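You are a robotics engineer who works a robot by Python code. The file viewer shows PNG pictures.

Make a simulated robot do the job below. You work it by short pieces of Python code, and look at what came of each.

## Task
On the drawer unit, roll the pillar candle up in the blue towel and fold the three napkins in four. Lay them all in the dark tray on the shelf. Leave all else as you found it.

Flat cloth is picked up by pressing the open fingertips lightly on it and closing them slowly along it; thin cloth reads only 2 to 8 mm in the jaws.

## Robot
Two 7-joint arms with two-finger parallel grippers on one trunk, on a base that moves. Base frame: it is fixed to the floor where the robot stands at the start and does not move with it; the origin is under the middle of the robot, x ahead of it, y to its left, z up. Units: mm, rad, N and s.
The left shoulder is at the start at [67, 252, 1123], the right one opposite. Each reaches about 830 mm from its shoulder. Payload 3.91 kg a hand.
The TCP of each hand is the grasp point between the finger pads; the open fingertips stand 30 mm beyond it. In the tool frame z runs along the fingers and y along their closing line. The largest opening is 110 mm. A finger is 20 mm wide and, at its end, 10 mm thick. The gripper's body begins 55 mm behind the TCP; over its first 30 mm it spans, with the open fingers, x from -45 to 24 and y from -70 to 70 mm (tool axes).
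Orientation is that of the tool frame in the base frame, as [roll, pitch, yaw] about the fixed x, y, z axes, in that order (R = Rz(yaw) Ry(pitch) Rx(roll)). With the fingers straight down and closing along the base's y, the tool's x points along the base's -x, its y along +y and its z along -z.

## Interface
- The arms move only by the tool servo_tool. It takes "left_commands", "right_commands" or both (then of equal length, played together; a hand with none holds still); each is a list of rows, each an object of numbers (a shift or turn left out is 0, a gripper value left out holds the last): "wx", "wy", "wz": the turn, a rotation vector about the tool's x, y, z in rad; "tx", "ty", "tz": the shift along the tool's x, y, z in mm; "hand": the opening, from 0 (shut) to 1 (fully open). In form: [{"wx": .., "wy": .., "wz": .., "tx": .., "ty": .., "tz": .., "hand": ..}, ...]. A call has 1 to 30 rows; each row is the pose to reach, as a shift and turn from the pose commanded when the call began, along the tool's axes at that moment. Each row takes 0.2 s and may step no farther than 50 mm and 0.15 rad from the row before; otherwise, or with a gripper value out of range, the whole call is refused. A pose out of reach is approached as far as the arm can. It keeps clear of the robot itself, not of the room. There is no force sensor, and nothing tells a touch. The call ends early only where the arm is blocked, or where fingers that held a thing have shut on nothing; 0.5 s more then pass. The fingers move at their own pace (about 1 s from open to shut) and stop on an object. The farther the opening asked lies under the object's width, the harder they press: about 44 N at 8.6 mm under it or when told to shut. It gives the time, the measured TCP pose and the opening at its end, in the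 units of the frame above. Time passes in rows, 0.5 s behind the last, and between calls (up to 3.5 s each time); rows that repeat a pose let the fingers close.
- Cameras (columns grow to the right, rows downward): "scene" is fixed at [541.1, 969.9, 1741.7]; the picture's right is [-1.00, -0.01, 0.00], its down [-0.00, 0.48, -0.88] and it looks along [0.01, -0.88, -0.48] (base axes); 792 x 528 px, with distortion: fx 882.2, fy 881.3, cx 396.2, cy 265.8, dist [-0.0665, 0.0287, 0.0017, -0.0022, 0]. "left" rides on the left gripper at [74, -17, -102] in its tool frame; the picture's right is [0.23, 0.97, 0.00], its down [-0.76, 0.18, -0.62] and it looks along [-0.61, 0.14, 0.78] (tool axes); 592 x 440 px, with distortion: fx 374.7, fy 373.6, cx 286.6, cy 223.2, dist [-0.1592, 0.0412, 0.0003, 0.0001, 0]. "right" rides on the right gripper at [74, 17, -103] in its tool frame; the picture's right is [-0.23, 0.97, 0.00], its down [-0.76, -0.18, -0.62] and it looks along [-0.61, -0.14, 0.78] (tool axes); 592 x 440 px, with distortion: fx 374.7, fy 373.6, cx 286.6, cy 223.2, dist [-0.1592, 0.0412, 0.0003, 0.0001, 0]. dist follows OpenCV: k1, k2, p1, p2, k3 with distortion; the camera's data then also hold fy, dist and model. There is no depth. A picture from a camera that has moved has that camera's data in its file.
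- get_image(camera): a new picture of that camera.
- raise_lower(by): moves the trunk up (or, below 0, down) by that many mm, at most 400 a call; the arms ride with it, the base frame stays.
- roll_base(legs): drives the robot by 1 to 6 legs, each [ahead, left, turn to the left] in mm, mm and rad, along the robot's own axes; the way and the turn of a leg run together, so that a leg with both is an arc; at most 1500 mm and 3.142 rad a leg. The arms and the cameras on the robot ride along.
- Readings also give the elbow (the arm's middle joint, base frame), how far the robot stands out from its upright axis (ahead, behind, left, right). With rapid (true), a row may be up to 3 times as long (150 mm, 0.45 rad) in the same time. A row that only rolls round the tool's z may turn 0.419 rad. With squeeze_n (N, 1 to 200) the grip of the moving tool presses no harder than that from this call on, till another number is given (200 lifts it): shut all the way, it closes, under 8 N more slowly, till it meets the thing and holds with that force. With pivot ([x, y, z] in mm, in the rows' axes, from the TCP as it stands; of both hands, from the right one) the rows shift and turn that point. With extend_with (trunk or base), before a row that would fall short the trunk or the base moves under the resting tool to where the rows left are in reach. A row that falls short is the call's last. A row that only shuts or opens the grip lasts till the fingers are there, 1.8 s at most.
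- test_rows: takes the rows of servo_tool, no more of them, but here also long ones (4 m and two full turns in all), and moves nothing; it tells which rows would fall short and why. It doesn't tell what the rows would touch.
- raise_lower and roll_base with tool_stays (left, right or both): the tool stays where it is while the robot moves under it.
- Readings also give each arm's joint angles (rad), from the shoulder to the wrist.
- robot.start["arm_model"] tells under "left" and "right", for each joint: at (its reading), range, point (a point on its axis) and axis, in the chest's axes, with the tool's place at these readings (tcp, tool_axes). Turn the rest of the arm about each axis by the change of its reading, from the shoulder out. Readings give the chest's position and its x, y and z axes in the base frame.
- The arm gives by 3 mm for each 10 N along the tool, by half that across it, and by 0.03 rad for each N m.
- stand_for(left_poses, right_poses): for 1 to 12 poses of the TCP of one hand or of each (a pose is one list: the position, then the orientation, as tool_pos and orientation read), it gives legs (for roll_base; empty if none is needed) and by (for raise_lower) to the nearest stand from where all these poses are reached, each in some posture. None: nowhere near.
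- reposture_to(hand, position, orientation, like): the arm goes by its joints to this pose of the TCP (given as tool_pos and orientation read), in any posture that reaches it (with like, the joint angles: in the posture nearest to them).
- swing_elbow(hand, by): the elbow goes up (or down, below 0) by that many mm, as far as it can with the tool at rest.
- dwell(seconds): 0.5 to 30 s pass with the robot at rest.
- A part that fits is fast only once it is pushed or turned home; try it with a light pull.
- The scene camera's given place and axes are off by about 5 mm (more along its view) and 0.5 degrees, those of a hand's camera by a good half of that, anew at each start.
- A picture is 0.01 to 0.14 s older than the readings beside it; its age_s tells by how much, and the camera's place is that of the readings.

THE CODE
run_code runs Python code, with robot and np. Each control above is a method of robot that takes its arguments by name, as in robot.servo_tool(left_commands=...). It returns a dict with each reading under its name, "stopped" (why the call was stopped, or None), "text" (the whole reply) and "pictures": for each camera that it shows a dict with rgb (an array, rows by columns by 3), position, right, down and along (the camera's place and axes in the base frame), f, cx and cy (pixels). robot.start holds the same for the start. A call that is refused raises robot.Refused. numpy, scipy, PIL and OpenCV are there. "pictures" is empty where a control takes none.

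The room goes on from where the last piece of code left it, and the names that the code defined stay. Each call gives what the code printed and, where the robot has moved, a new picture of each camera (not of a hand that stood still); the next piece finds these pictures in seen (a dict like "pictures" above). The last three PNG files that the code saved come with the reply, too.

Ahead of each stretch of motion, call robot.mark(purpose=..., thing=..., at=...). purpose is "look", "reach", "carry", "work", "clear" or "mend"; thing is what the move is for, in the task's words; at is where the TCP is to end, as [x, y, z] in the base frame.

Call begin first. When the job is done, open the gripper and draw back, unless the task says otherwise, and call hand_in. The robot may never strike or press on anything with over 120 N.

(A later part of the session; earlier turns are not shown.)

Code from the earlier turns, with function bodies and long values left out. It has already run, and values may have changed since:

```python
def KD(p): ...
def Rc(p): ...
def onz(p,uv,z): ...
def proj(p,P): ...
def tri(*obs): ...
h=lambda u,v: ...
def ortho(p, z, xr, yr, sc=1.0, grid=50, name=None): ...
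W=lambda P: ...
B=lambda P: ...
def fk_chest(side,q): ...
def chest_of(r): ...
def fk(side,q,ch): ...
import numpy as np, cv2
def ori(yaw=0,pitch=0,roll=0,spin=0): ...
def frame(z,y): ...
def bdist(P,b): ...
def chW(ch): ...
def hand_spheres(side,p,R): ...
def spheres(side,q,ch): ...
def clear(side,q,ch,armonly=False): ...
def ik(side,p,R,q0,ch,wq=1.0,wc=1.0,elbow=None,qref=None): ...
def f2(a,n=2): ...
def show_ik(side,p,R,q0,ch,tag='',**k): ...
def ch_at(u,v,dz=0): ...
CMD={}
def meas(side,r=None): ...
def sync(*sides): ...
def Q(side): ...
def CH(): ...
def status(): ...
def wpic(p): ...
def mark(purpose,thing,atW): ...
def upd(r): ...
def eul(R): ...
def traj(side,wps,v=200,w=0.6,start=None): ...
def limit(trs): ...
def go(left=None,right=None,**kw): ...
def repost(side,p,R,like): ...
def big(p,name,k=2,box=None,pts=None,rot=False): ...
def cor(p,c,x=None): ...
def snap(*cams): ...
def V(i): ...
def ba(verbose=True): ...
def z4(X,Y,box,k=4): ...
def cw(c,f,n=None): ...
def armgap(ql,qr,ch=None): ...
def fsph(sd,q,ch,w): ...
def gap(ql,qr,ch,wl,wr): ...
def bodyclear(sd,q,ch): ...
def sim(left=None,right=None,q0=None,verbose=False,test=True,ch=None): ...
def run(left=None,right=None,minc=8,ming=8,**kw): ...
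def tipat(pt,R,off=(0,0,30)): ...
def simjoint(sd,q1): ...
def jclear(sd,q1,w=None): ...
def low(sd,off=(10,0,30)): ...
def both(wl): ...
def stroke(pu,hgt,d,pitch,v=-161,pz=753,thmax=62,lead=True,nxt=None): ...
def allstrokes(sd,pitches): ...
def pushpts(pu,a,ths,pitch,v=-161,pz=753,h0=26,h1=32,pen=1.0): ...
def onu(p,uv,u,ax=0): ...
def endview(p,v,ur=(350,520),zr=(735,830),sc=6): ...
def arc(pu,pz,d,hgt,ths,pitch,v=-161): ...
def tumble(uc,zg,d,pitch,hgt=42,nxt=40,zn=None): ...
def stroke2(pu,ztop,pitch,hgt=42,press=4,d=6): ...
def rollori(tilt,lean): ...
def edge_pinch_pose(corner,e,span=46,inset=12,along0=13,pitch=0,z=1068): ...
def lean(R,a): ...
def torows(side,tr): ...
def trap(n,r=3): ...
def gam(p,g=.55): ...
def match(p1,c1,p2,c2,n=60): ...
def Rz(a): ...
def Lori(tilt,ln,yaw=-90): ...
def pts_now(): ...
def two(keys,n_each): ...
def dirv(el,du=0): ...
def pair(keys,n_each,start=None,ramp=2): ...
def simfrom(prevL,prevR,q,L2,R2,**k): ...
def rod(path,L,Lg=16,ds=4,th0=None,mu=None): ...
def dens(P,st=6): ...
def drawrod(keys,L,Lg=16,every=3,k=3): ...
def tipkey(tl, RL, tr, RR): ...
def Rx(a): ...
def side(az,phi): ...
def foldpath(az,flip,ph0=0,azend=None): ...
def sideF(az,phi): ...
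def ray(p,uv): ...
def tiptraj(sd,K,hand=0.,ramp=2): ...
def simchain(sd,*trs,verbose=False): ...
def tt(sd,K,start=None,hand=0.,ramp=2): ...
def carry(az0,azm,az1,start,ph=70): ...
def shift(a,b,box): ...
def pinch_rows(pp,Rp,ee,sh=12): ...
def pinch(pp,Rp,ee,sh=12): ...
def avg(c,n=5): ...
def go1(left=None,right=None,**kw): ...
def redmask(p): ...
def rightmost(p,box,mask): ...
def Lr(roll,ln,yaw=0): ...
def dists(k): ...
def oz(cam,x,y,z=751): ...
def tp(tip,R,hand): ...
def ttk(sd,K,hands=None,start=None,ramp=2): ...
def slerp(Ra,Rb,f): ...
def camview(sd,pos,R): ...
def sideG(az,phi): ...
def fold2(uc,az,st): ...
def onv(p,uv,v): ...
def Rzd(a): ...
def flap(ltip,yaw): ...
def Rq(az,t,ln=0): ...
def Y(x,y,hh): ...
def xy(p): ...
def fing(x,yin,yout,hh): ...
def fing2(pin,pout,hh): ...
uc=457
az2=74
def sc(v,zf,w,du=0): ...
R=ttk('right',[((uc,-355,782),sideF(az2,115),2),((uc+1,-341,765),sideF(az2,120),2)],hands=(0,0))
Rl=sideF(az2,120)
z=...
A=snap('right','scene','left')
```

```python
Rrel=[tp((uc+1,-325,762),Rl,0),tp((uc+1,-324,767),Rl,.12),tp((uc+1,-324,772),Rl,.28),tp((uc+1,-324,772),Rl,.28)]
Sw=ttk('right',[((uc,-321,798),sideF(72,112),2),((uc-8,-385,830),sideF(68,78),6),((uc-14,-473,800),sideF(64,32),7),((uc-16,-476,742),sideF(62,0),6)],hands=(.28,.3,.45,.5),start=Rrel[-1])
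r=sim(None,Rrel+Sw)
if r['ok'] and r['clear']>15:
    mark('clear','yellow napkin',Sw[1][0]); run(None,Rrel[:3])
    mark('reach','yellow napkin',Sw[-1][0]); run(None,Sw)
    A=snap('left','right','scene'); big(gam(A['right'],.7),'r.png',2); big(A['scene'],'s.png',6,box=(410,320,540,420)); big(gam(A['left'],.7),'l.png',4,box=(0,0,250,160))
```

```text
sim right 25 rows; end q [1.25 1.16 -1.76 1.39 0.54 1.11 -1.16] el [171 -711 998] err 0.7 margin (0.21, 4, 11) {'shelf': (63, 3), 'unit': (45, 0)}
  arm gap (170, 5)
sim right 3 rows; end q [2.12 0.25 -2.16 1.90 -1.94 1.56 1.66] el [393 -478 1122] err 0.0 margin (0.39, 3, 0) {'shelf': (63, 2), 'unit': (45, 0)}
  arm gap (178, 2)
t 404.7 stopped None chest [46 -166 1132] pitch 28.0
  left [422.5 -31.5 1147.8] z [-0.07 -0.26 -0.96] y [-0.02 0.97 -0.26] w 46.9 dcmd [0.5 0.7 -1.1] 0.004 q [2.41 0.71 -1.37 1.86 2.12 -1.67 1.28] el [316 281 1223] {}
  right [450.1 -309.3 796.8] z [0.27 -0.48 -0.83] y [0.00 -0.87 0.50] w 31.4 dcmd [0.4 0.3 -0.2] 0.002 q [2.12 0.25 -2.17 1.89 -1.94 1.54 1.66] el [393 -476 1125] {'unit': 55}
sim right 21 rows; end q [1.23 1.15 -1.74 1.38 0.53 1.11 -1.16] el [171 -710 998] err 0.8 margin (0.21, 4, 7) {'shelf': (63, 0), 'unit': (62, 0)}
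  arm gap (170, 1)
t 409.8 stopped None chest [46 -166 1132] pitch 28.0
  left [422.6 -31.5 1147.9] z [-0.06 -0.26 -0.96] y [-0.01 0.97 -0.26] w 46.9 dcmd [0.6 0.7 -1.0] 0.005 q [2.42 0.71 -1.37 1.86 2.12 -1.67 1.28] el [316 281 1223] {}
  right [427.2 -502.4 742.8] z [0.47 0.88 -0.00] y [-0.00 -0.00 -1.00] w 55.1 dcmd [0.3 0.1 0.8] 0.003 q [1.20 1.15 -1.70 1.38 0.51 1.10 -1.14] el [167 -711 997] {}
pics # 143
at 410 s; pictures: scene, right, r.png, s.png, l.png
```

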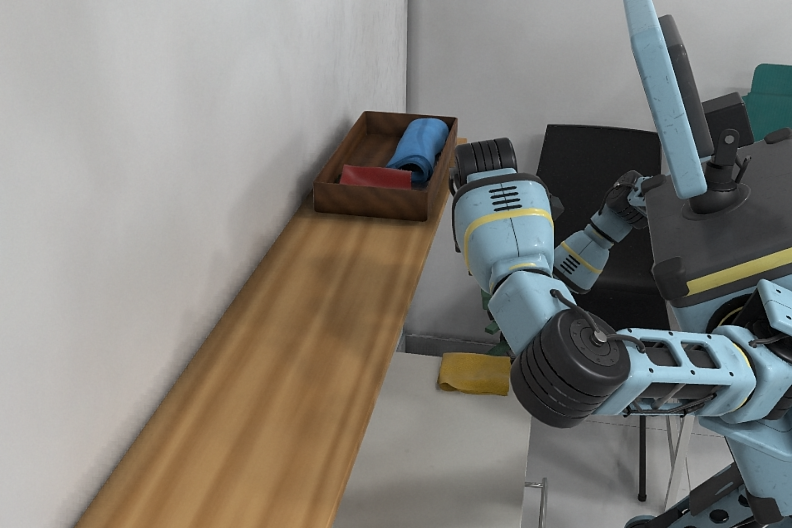

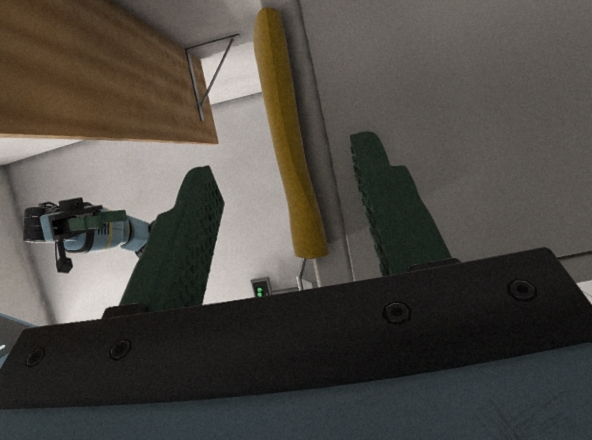

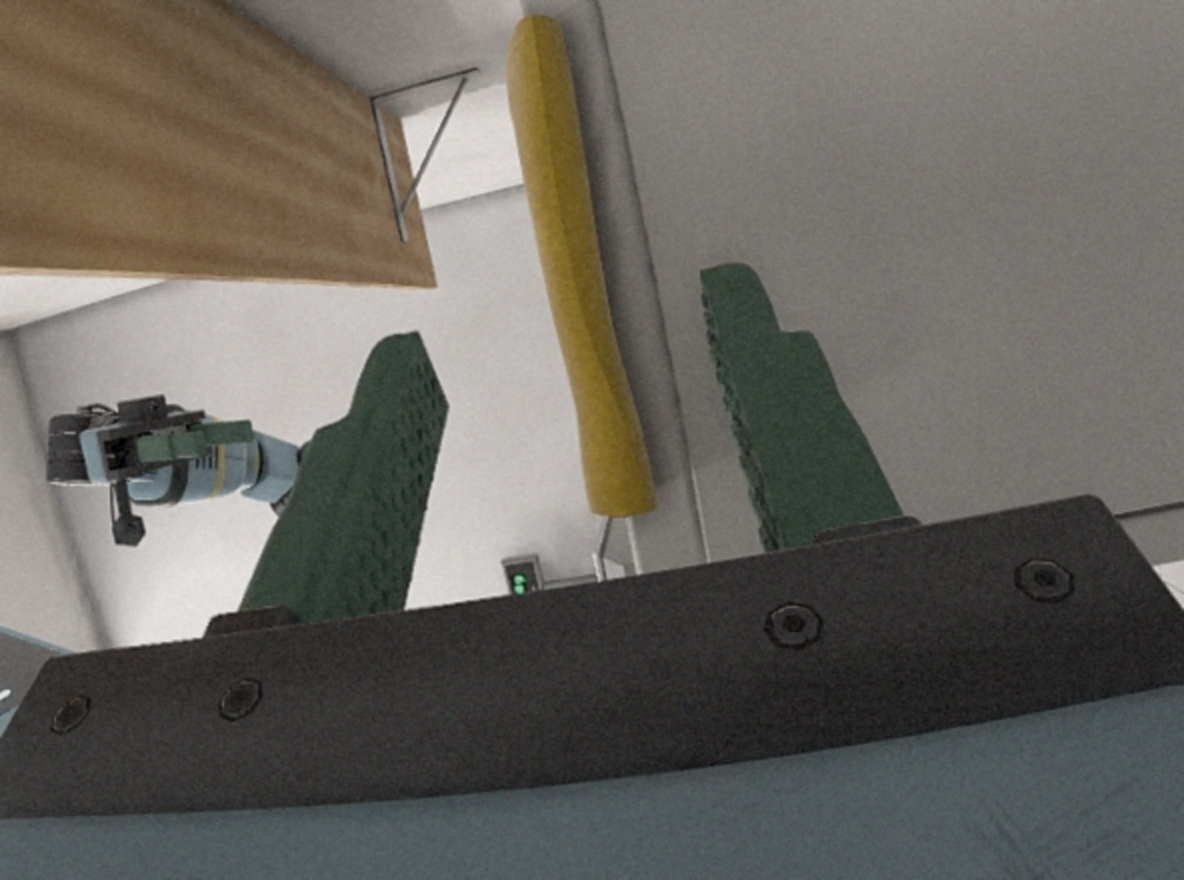

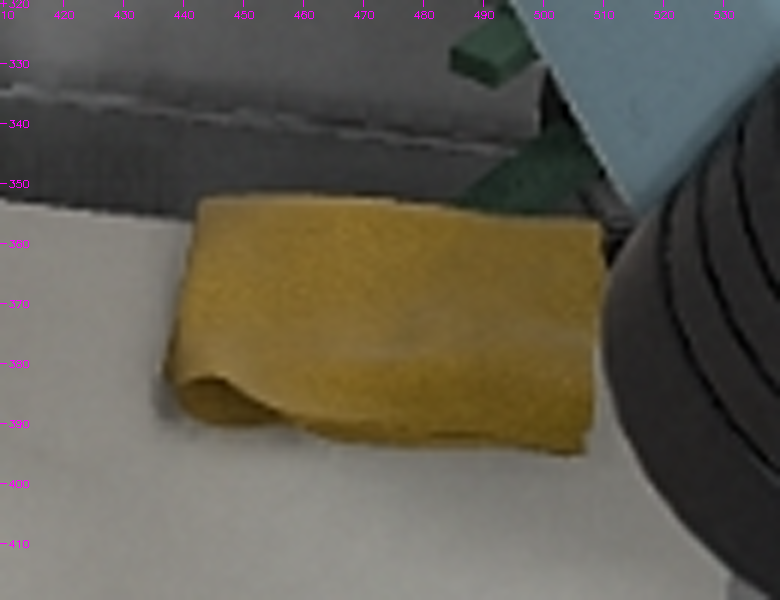

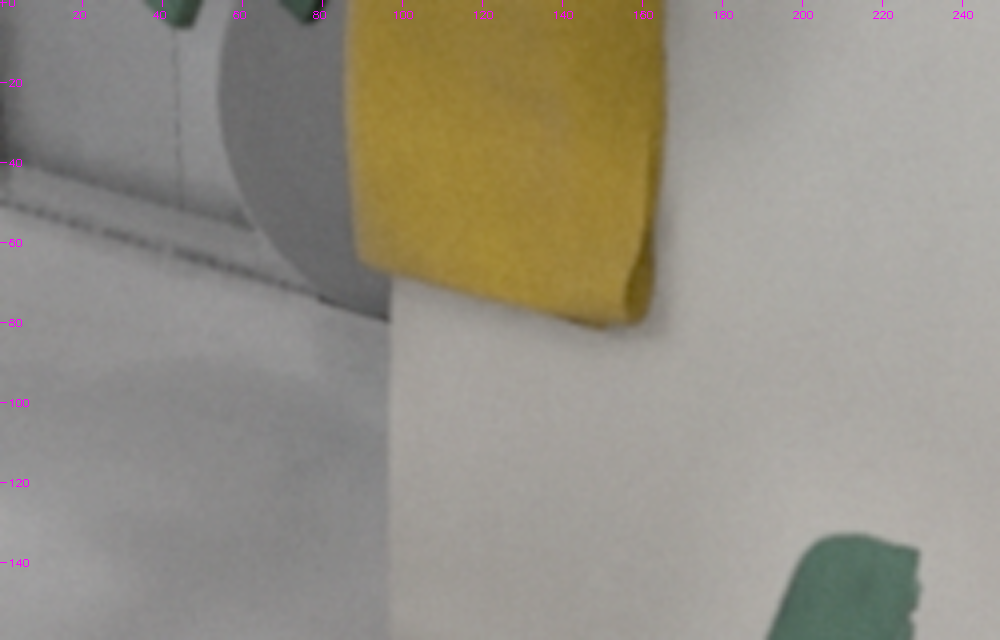

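```python
for n,px in dict(bot1=(558,22),bot2=(597,230),bot3=(615,330),bot4=(656,505),top1=(507,70),top2=(535,225),top3=(560,330),top4=(589,508)).items():
    print(n,[np.round(onv(A['right'],h(*px),v)).tolist() for v in (-415,-425,-435)])
print([np.round(onz(A['left'],np.array(px,float),745)) for px in ((89,64),(86,30),(86,2))],[np.round(onz(A['left'],np.array(px,float),752)) for px in ((97,100),(150,81),(163,70),(166,20))])
print([np.round(onz(A['scene'],np.array((410+x/6,320+y/6)),z)) for x,y,z in ((199,201,750),(600,223,750),(586,453,754),(185,418,760),(390,200,750),(400,446,753))])
```

```text
bot1 [[525.0, -415.0, 733.0], [522.0, -425.0, 732.0], [518.0, -435.0, 732.0]]
bot2 [[467.0, -415.0, 734.0], [466.0, -425.0, 734.0], [465.0, -435.0, 733.0]]
bot3 [[439.0, -415.0, 735.0], [439.0, -425.0, 734.0], [439.0, -435.0, 734.0]]
bot4 [[386.0, -415.0, 733.0], [389.0, -425.0, 733.0], [392.0, -435.0, 732.0]]
top1 [[516.0, -415.0, 750.0], [513.0, -425.0, 748.0], [509.0, -435.0, 747.0]]
top2 [[472.0, -415.0, 751.0], [471.0, -425.0, 750.0], [469.0, -435.0, 748.0]]
top3 [[442.0, -415.0, 750.0], [442.0, -425.0, 749.0], [442.0, -435.0, 748.0]]
top4 [[389.0, -415.0, 753.0], [392.0, -425.0, 751.0], [394.0, -435.0, 750.0]]
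[array([ 535., -436.,  745.]), array([ 484., -442.,  745.]), array([ 444., -442.,  745.])] [array([ 587., -415.,  752.]), array([ 532., -320.,  752.]), array([ 510., -300.,  752.]), array([ 441., -303.,  752.])]
[array([ 533., -419.,  750.]), array([ 400., -432.,  750.]), array([ 394., -299.,  754.]), array([ 518., -285.,  760.]), array([ 470., -432.,  750.]), array([ 452., -293.,  753.])]
at 410 s; pictures: none, as the robot has not moved
```

```python
Rc_=sideF(65,0); ug=463
R=[tp((ug-10,-450,743),sideF(63,0),.46),tp((ug-2,-428,743),Rc_,.42),tp((ug,-419.5,744),Rc_,.38),tp((ug,-419.5,746),Rc_,.26),tp((ug,-419.5,748),Rc_,.13),tp((ug,-419.5,749),Rc_,0),tp((ug,-419.5,749),Rc_,0)]
mark('reach','yellow napkin',R[-1][0]); run(None,R)
A=snap('left','right','scene'); big(gam(A['right'],.6),'r.png',2); big(gam(A['left'],.7),'l.png',4,box=(0,0,250,160))
```

```text
sim right 7 rows; end q [1.26 1.07 -1.69 1.43 0.48 0.99 -1.12] el [190 -697 987] err 0.0 margin (0.87, 3, 1) {'unit': (69, 2)}
  arm gap (477, 3)
t 411.7 stopped None chest [46 -166 1132] pitch 28.0
  left [422.6 -31.5 1147.9] z [-0.07 -0.26 -0.96] y [-0.02 0.97 -0.26] w 46.9 dcmd [0.6 0.7 -1.0] 0.004 q [2.42 0.71 -1.37 1.86 2.12 -1.67 1.28] el [316 281 1223] {}
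  right [451.0 -446.4 749.0] z [0.42 0.91 0.00] y [-0.00 0.00 -1.00] w 2.6 dcmd [0.7 0.3 0.0] 0.005 q [1.24 1.07 -1.67 1.43 0.47 0.99 -1.11] el [188 -697 985] {}
pics # 144
at 412 s; pictures: scene, right, r.png, l.png
```

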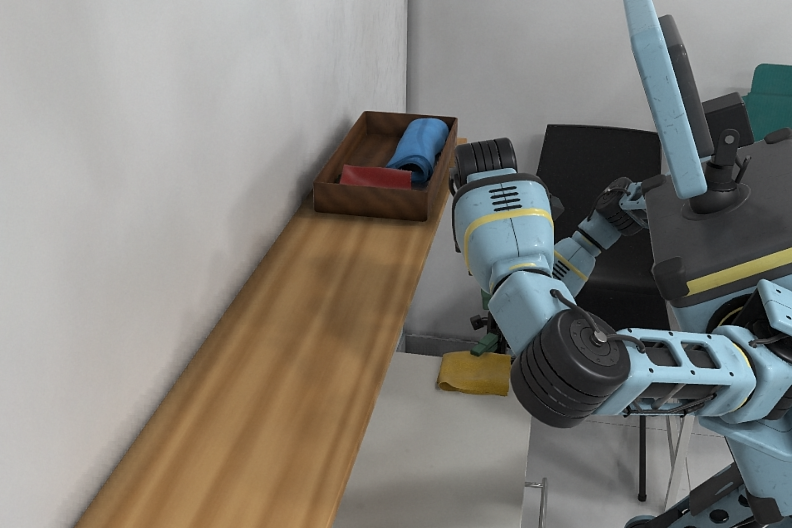

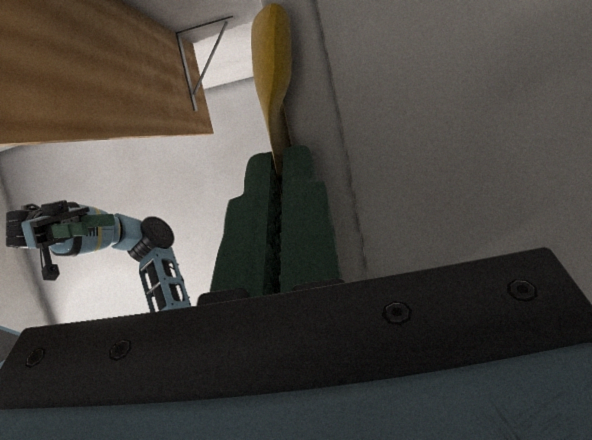

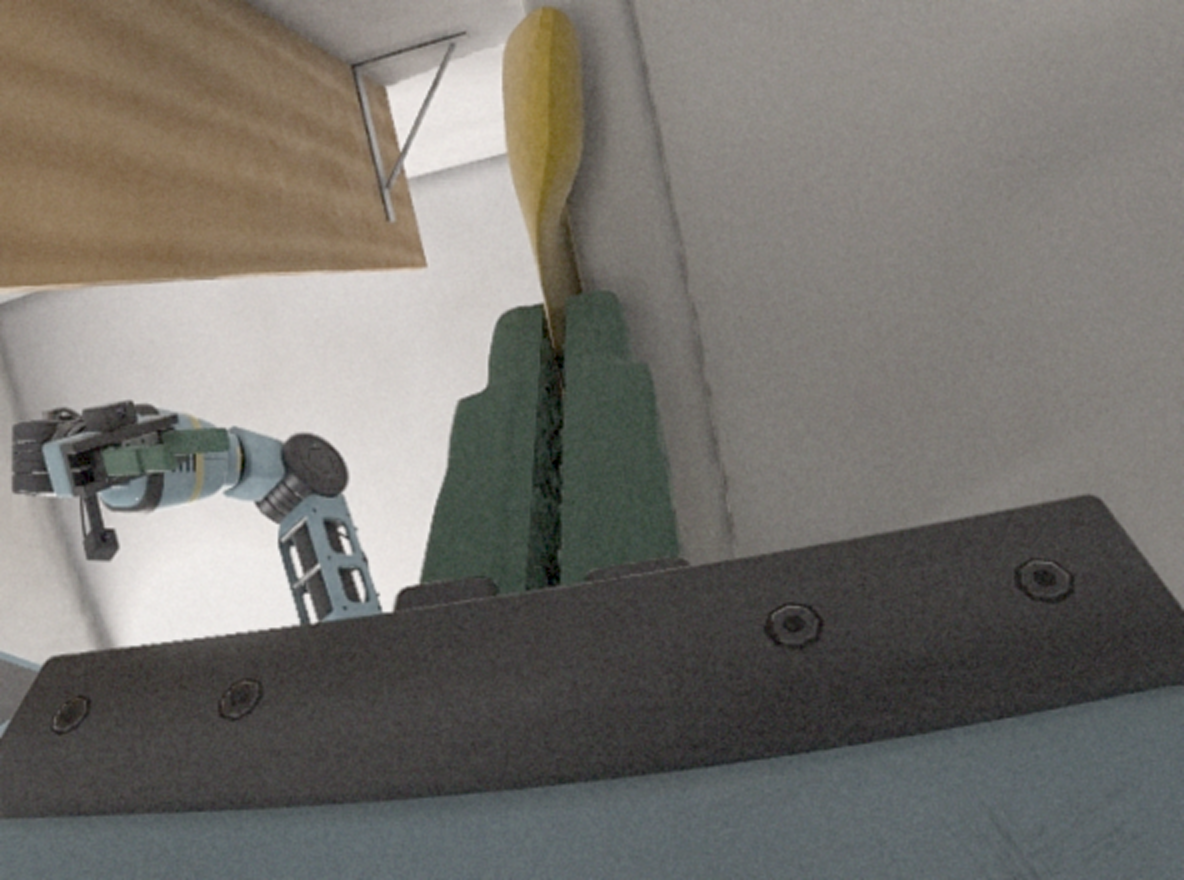

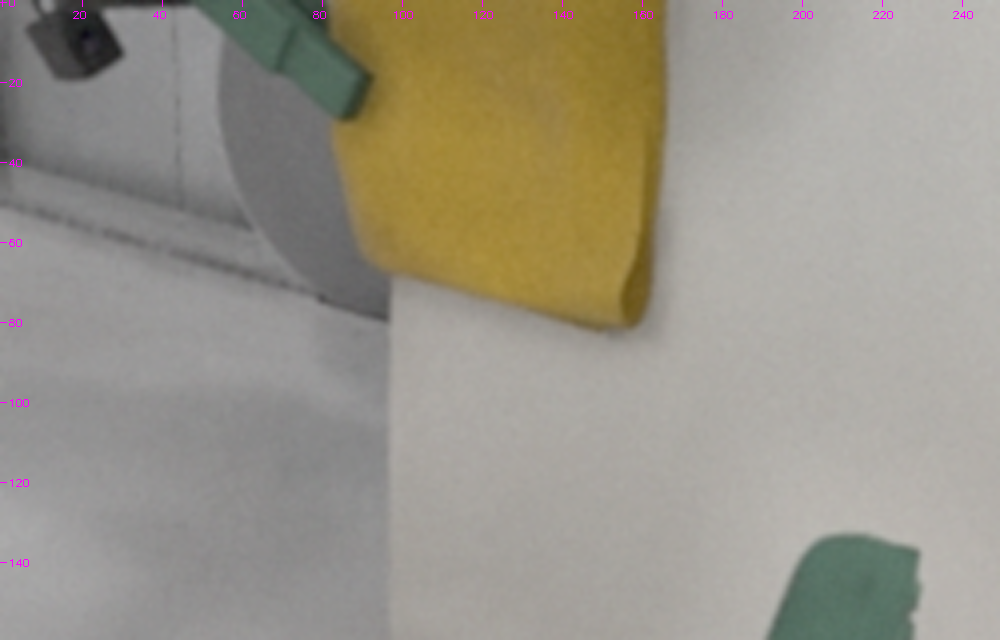

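```python
R=[tp((ug,v,z),Rc_,hh) for v,z,hh in ((-426,750,0),(-435,750,0),(-435,755,.1),(-435,761,.2),(-435,761,.2),(-427,761,.2),(-419,761,.2),(-419,755,.1),(-419,750,0),(-419,750,0))]
mark('mend','yellow napkin',R[-1][0]); run(None,R)
A=snap('left','right','scene'); big(gam(A['right'],.6),'r.png',2); big(gam(A['left'],.7),'l.png',4,box=(0,0,250,160)); big(A['scene'],'s.png',6,box=(410,320,540,420))
```

```text
sim right 10 rows; end q [1.24 1.08 -1.67 1.43 0.47 0.98 -1.11] el [188 -697 986] err 0.0 margin (0.89, 3, 1) {'unit': (69, 9)}
  arm gap (478, 9)
t 413.8 stopped None chest [46 -166 1131] pitch 28.1
  left [422.7 -31.6 1147.8] z [-0.07 -0.26 -0.96] y [-0.02 0.97 -0.26] w 46.9 dcmd [0.6 0.6 -1.1] 0.004 q [2.42 0.71 -1.37 1.86 2.12 -1.67 1.28] el [316 281 1222] {}
  right [450.6 -445.7 750.1] z [0.42 0.91 0.00] y [-0.00 0.00 -1.00] w 2.6 dcmd [0.2 0.5 0.1] 0.005 q [1.26 1.08 -1.69 1.44 0.48 0.98 -1.12] el [189 -697 987] {}
pics # 145
at 414 s; pictures: scene, r.png, l.png, s.png
```

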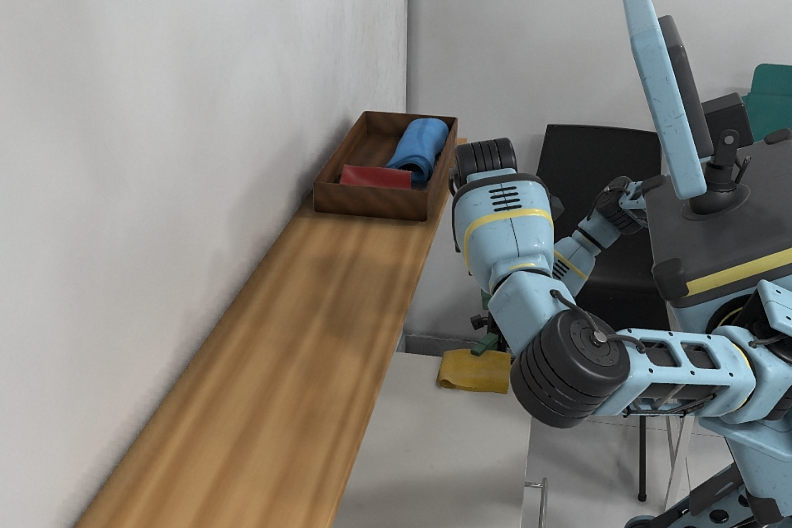

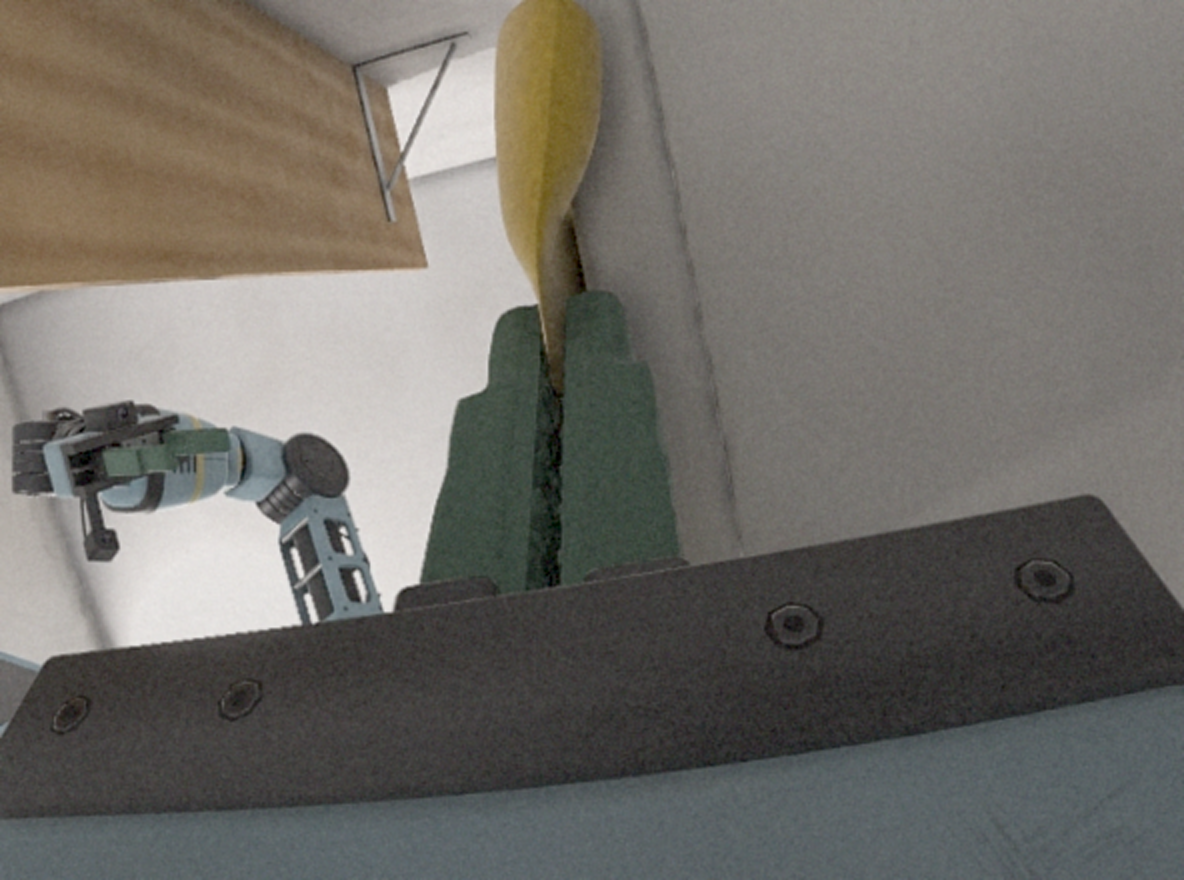

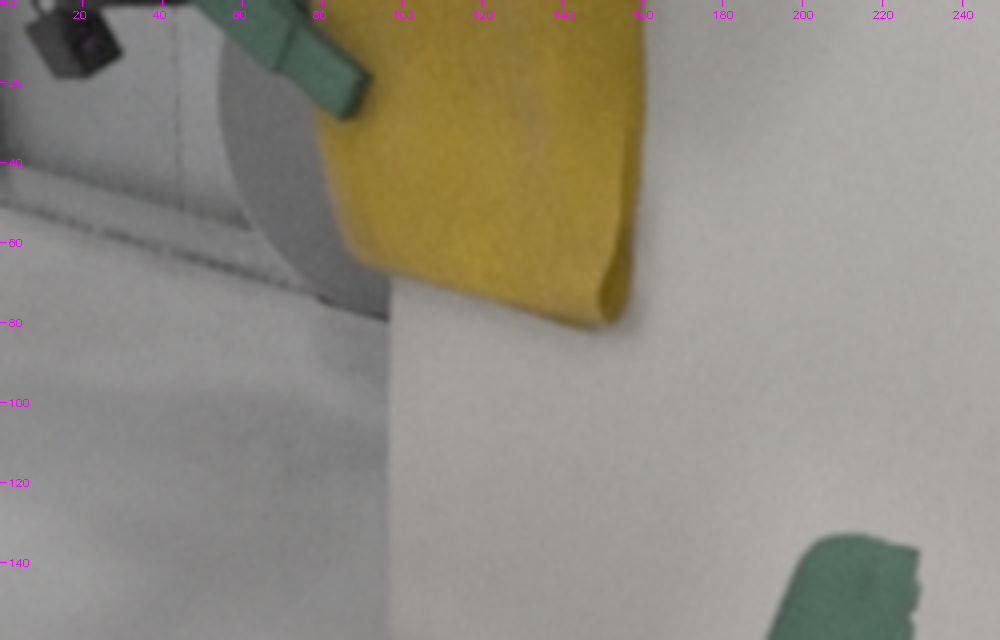

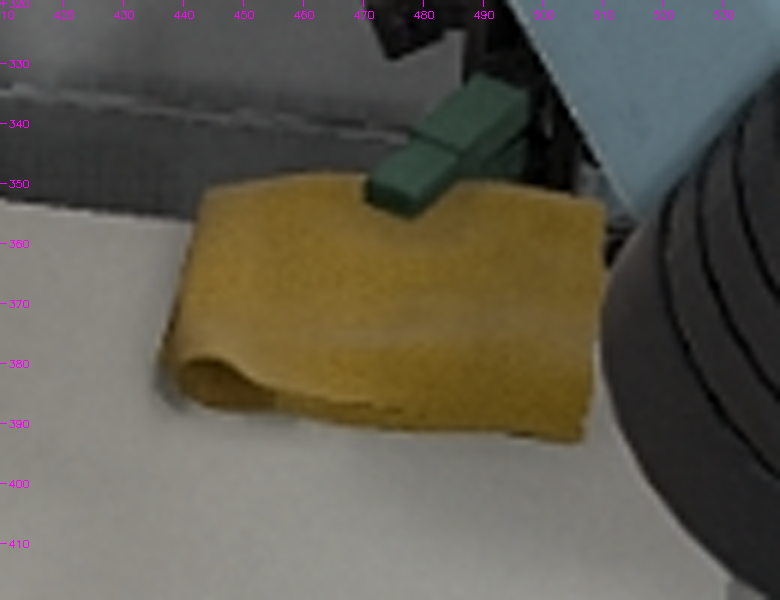

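```python
R=ttk('right',[((452,-414,800),sideF(69,22),4),((434,-412,885),sideF(75,52),5),((429,-420,935),sideF(77,62),3)],hands=(0,0))
mark('carry','yellow napkin',tipat(np.array([688,-477,1120.]),sideF(65,80)))
run(None,R)
A=snap('left','right','scene'); big(gam(A['right'],.6),'r.png',2); big(gam(A['left'],.7),'l.png',4,box=(0,0,250,160)); big(gam(A['scene'],.7),'s.png',5,box=(410,230,560,400))
```

```text
sim right 12 rows; end q [2.62 1.33 -2.18 2.25 -1.36 0.93 0.87] el [161 -736 1161] err 0.5 margin (0.27, 4, 11) {'shelf': (48, 11), 'unit': (69, 0), 'tray': (68, 11)}
  arm gap (338, 11)
t 416.6 stopped None chest [46 -166 1131] pitch 28.0
  left [422.6 -31.4 1147.8] z [-0.07 -0.26 -0.96] y [-0.02 0.97 -0.26] w 46.9 dcmd [0.6 0.8 -1.1] 0.004 q [2.42 0.71 -1.37 1.86 2.12 -1.67 1.28] el [316 281 1223] {}
  right [422.3 -433.0 961.5] z [0.23 0.46 -0.86] y [-0.00 -0.88 -0.47] w 2.6 dcmd [0.0 0.7 0.7] 0.003 q [2.55 1.34 -2.10 2.25 -1.38 0.94 0.89] el [162 -736 1157] {'shelf': 49}
pics # 146
at 417 s; pictures: scene, right, r.png, l.png, s.png
```

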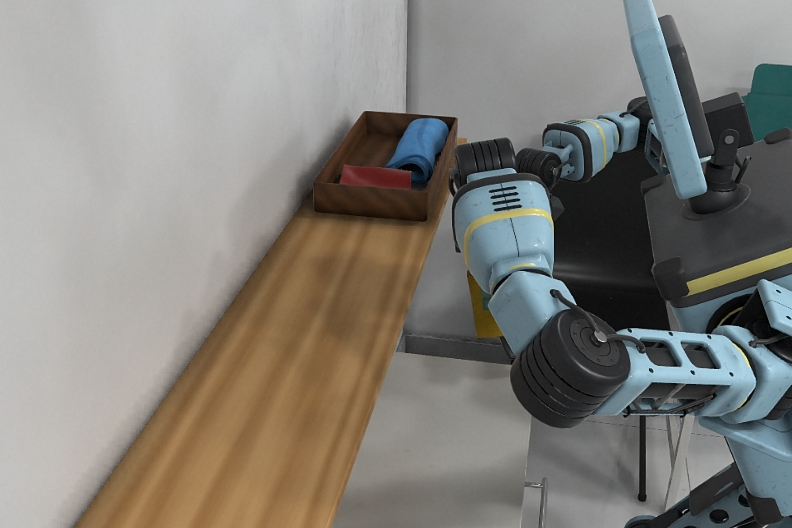

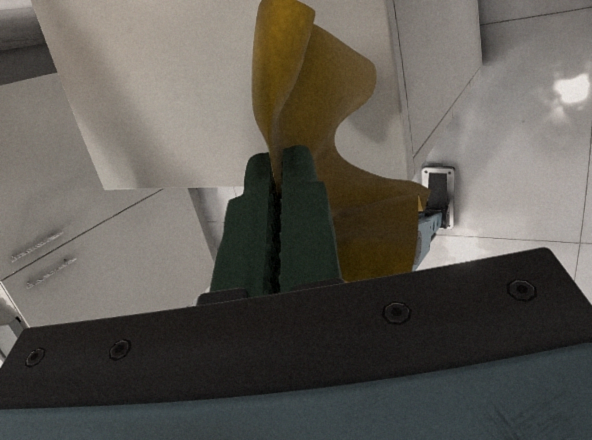

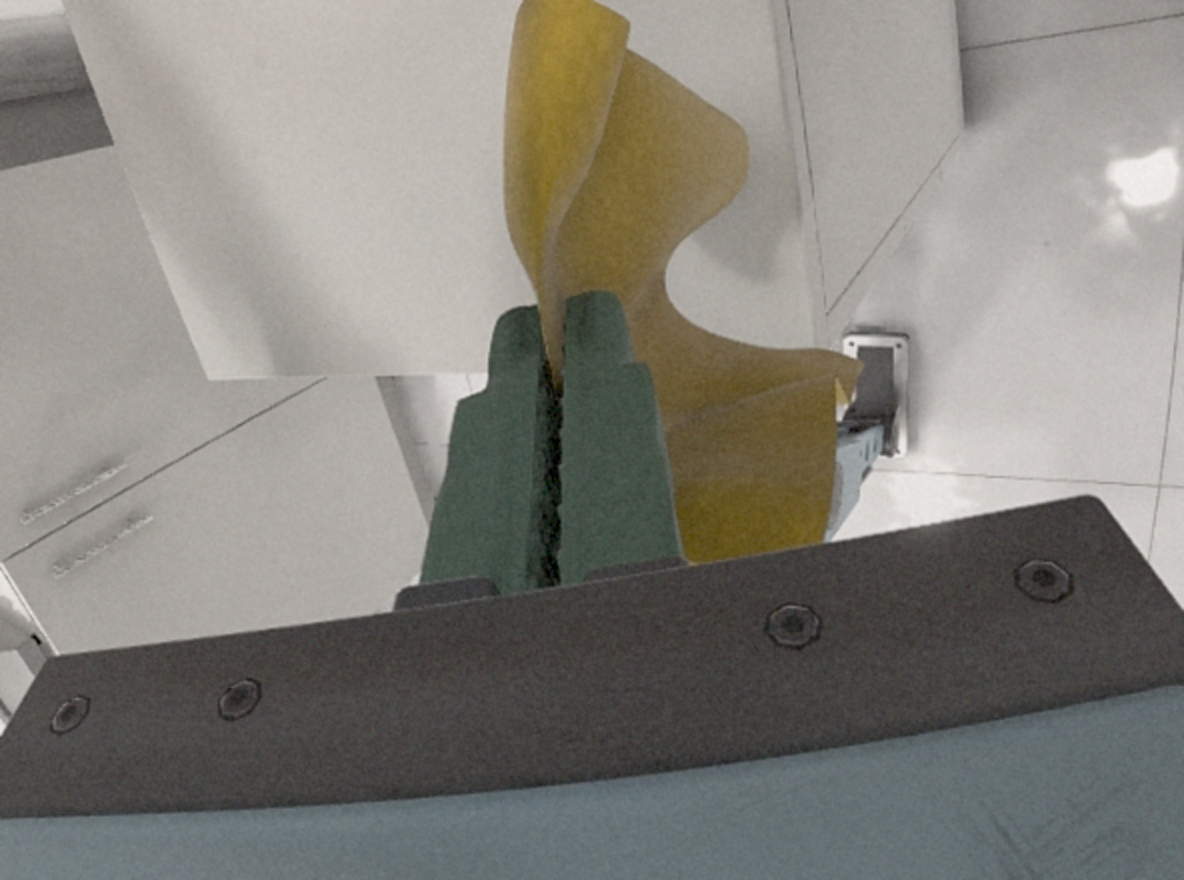

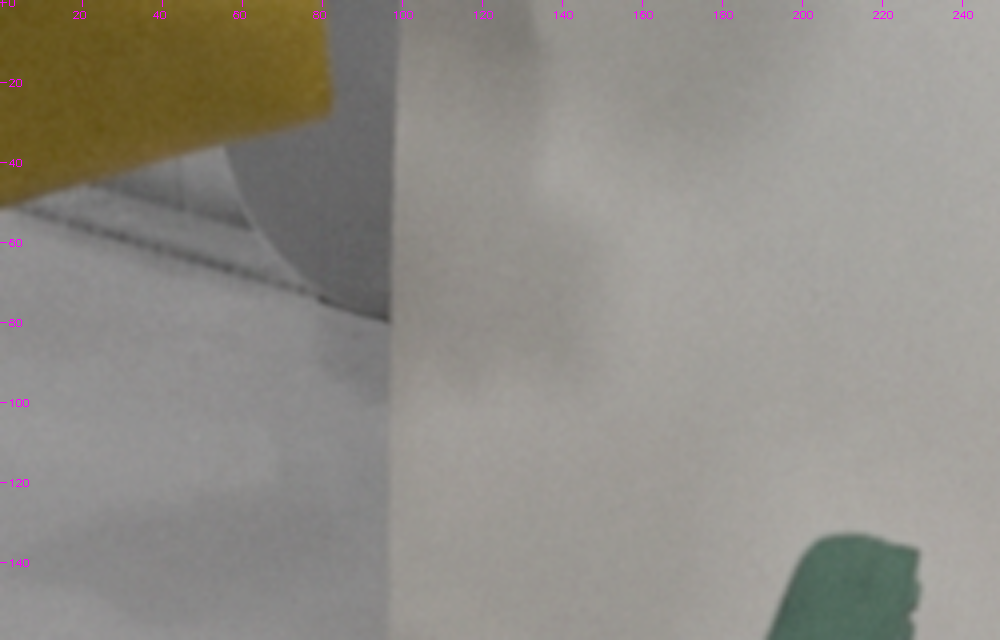

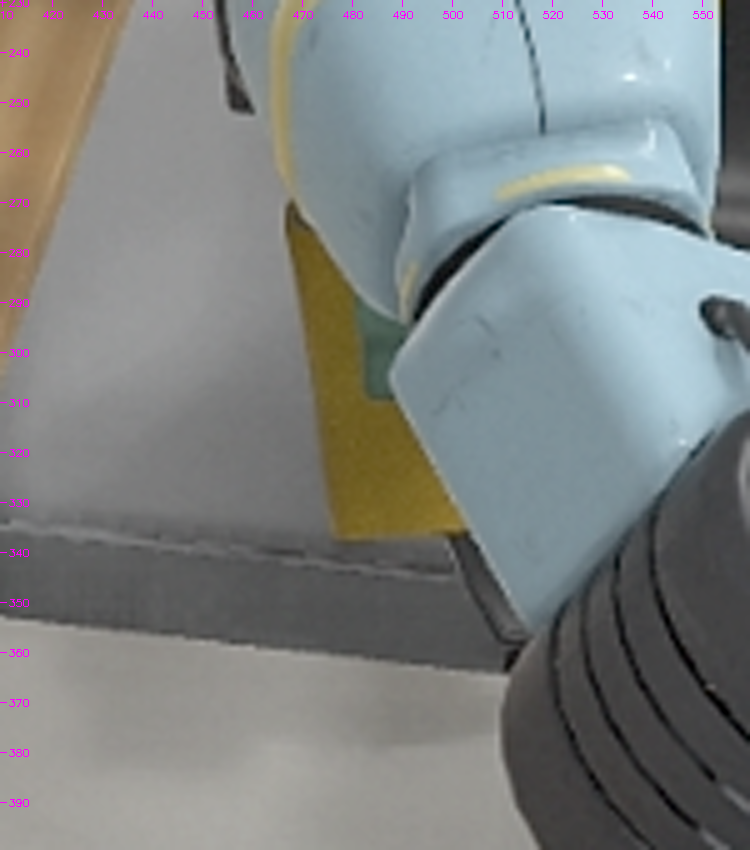

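```python
K=[((425,-450,1040),sideF(78,72),4),((460,-465,1225),sideF(73,74),6),((560,-445,1268),sideF(67,79),4),
   ((688,-345,1254),sideF(65,78),5),((690,-330,1218),sideF(65,74),2),((690,-385,1199),sideF(65,72),3),((690,-432,1166),sideF(65,74),3)]
R=ttk('right',K,hands=(0,0))
r=sim(None,R)
if r['ok'] and r['clear']>30:
    run(None,R)
    A=snap('right','scene'); big(gam(A['right'],.7),'r.png',2); big(A['scene'],'s.png',5,box=(300,100,470,230))
```

```text
sim right 27 rows; end q [2.46 0.61 -1.54 1.03 -1.38 1.45 0.52] el [331 -584 1236] err 0.1 margin (0.19, 1, 7) {'shelf': (49, 0), 'tray': (68, 0)}
  arm gap (262, 19)
sim right 27 rows; end q [2.46 0.61 -1.54 1.03 -1.38 1.45 0.52] el [331 -584 1236] err 0.1 margin (0.19, 1, 7) {'shelf': (49, 0), 'tray': (68, 0)}
  arm gap (262, 19)
t 422.8 stopped None chest [46 -166 1131] pitch 28.1
  left [422.5 -31.4 1148.0] z [-0.06 -0.26 -0.96] y [-0.01 0.97 -0.26] w 46.9 dcmd [0.5 0.8 -0.9] 0.005 q [2.42 0.71 -1.37 1.86 2.12 -1.67 1.28] el [316 280 1222] {}
  right [678.3 -439.3 1191.6] z [0.42 0.25 -0.87] y [0.00 -0.96 -0.28] w 2.6 dcmd [1.0 0.2 -0.5] 0.003 q [2.46 0.61 -1.54 1.02 -1.37 1.45 0.52] el [332 -583 1236] {}
pics # 147
at 423 s; pictures: scene, right, r.png, s.png
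```

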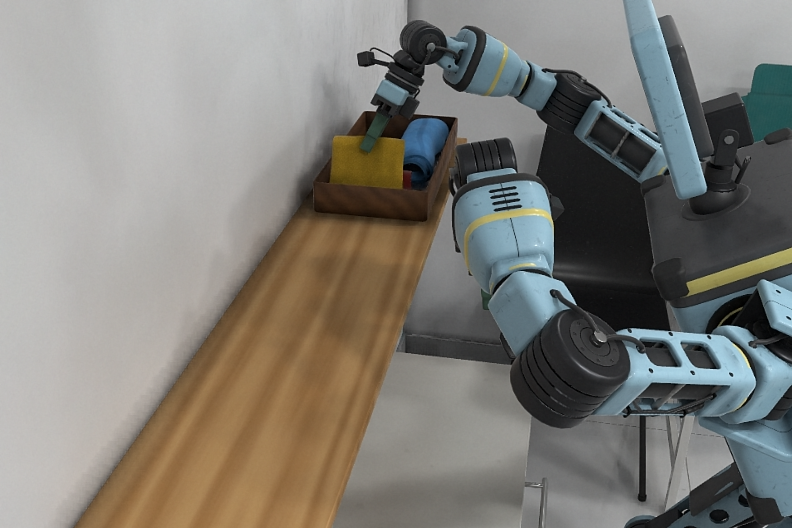

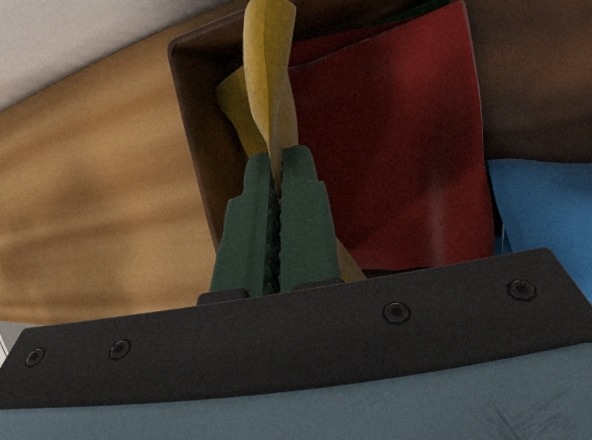

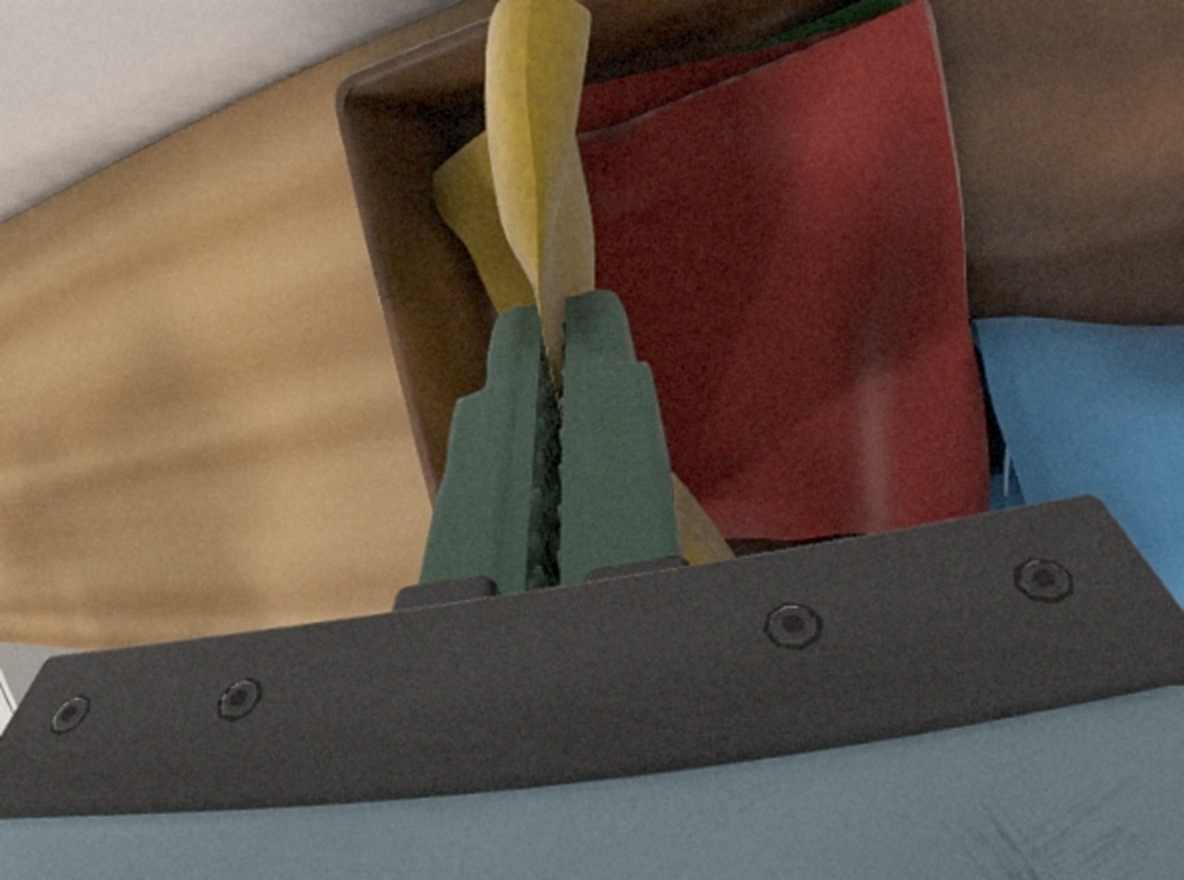

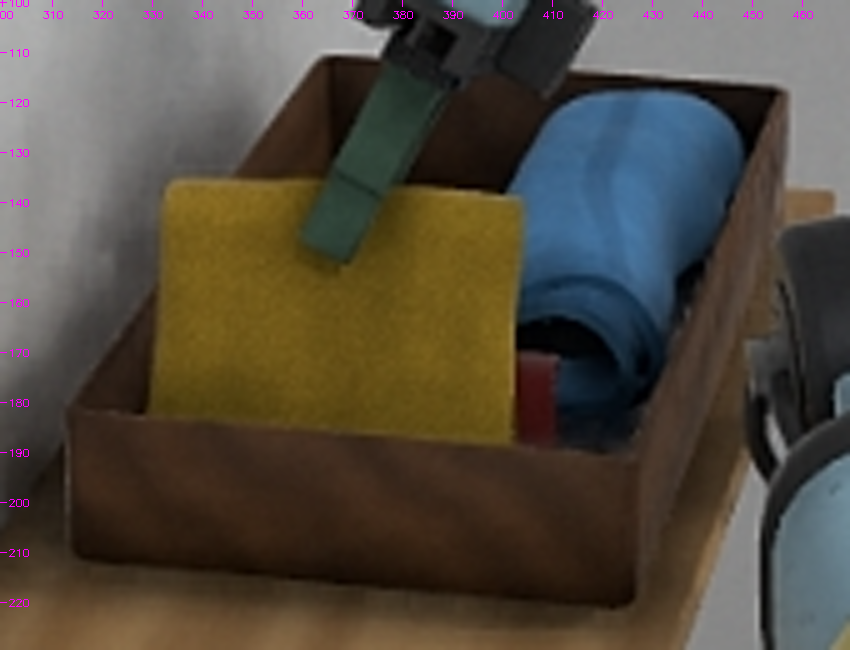

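```python
pr=avg('right'); ps=avg('scene')
print(pr['position'])
for px in ((435,180),(485,135),(500,308),(675,476),(735,555)):
    print(px,[np.round(onz(pr,np.array(h(*px)),z)).tolist() for z in (1090,1100,1120,1150,1185)])
print(proj(pr,np.array([(620,-437,1187.),(620,-445,1187.),(620,-455,1185.),(620,-400,1095.),(620,-430,1095.),(620,-385,1095.)])))
print([np.round(onv(ps,p,-438)) for p in ((332.5,136.5),(404,139.5))],[np.round(onv(ps,p,-405)) for p in ((329.5,182),(402,187))])
big(gam(pr,.55),'r.png',4,box=(190,30,420,310)); big(gam(ps,.7),'s.png',7,box=(310,125,430,205))
```

```text
pics # 148
pics # 149
[ 702.3 -493.3 1304.1]
(435, 180) [[741.0, -368.0, 1090.0], [739.0, -374.0, 1100.0], [736.0, -386.0, 1120.0], [730.0, -403.0, 1150.0], [724.0, -424.0, 1185.0]]
(485, 135) [[750.0, -389.0, 1090.0], [747.0, -394.0, 1100.0], [743.0, -404.0, 1120.0], [736.0, -418.0, 1150.0], [729.0, -435.0, 1185.0]]
(500, 308) [[697.0, -381.0, 1090.0], [697.0, -386.0, 1100.0], [698.0, -397.0, 1120.0], [698.0, -412.0, 1150.0], [699.0, -431.0, 1185.0]]
(675, 476) [[636.0, -427.0, 1090.0], [639.0, -430.0, 1100.0], [645.0, -436.0, 1120.0], [654.0, -446.0, 1150.0], [665.0, -456.0, 1185.0]]
(735, 555) [[608.0, -442.0, 1090.0], [612.0, -444.0, 1100.0], [621.0, -449.0, 1120.0], [634.0, -456.0, 1150.0], [650.0, -465.0, 1185.0]]
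[[308.5 351.6]
 [327.8 352.1]
 [354.1 349.6]
 [299.5 267. ]
 [344.4 263.9]
 [278.6 268.3]]
[array([ 753., -438., 1186.]), array([ 620., -438., 1190.])] [array([ 752., -405., 1110.]), array([ 617., -405., 1111.])]
at 423 s; pictures: r.png, s.png
```

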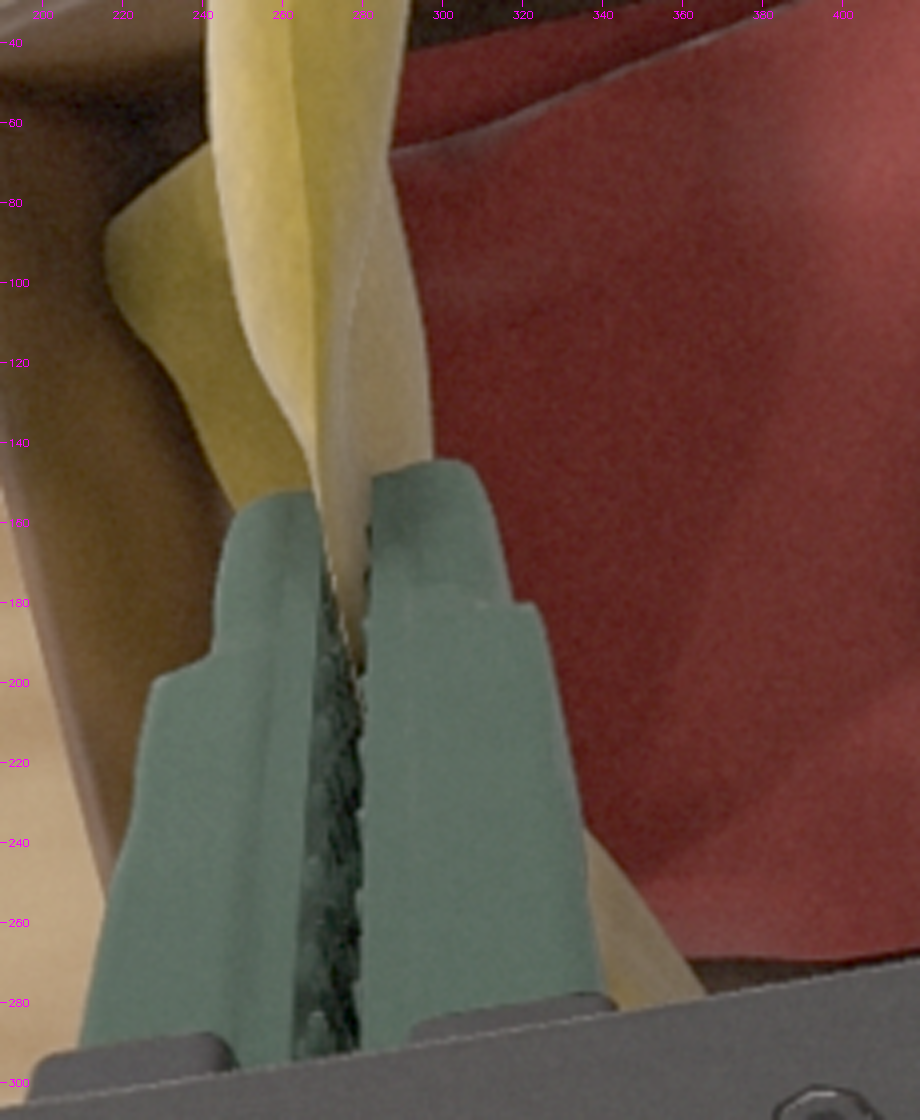

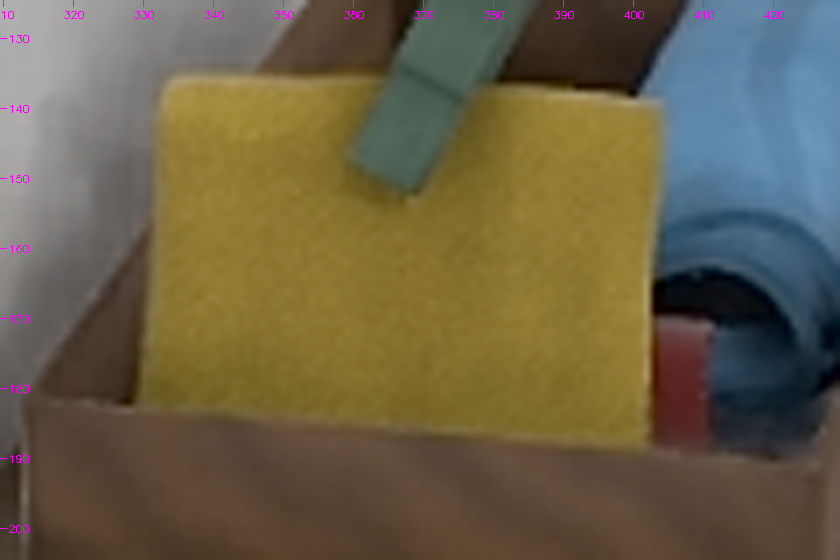

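```python
P=V(146)['right']
for px in ((745,150),(667,280),(760,348),(862,362),(835,380),(830,540)):
    print(px,[np.round(onz(P,np.array(h(*px)),z)).tolist() for z in (828,870,930,955)])
print(proj(ps,np.array([(620,-444,1100.),(612,-444,1100.),(630,-440,1100.)])))
run(None,[tp((689,-442,1165),sideF(65,74),0),tp((689,-455,1162),sideF(65,75),0)])
A=snap('right','scene'); big(gam(A['right'],.6),'r.png',2); big(gam(A['scene'],.7),'s.png',7,box=(310,125,430,205))
```

```text
(745, 150) [[448.0, -426.0, 828.0], [452.0, -440.0, 870.0], [458.0, -461.0, 930.0], [461.0, -470.0, 955.0]]
(667, 280) [[410.0, -392.0, 828.0], [421.0, -413.0, 870.0], [437.0, -443.0, 930.0], [444.0, -455.0, 955.0]]
(760, 348) [[384.0, -421.0, 828.0], [400.0, -437.0, 870.0], [423.0, -459.0, 930.0], [433.0, -468.0, 955.0]]
(862, 362) [[379.0, -454.0, 828.0], [396.0, -464.0, 870.0], [420.0, -477.0, 930.0], [430.0, -483.0, 955.0]]
(835, 380) [[372.0, -445.0, 828.0], [391.0, -456.0, 870.0], [417.0, -472.0, 930.0], [428.0, -479.0, 955.0]]
(830, 540) [[309.0, -438.0, 828.0], [339.0, -451.0, 870.0], [382.0, -468.0, 930.0], [400.0, -476.0, 955.0]]
[[404.1 184.2]
 [408.3 184.5]
 [398.4 184.6]]
sim right 2 rows; end q [2.46 0.64 -1.54 1.02 -1.38 1.46 0.48] el [326 -593 1233] err 0.0 margin (0.51, 1, 1) {}
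  arm gap (348, 0)
t 423.9 stopped None chest [46 -167 1131] pitch 28.1
  left [422.6 -31.6 1147.9] z [-0.07 -0.26 -0.96] y [-0.02 0.97 -0.26] w 46.9 dcmd [0.5 0.6 -1.0] 0.003 q [2.42 0.71 -1.37 1.86 2.12 -1.67 1.28] el [316 280 1222] {}
  right [676.6 -462.1 1188.2] z [0.42 0.24 -0.87] y [0.00 -0.96 -0.26] w 2.6 dcmd [0.3 -0.1 -0.1] 0.006 q [2.46 0.64 -1.54 1.02 -1.38 1.46 0.48] el [326 -594 1232] {}
pics # 150
at 424 s; pictures: scene, right, r.png, s.png
```

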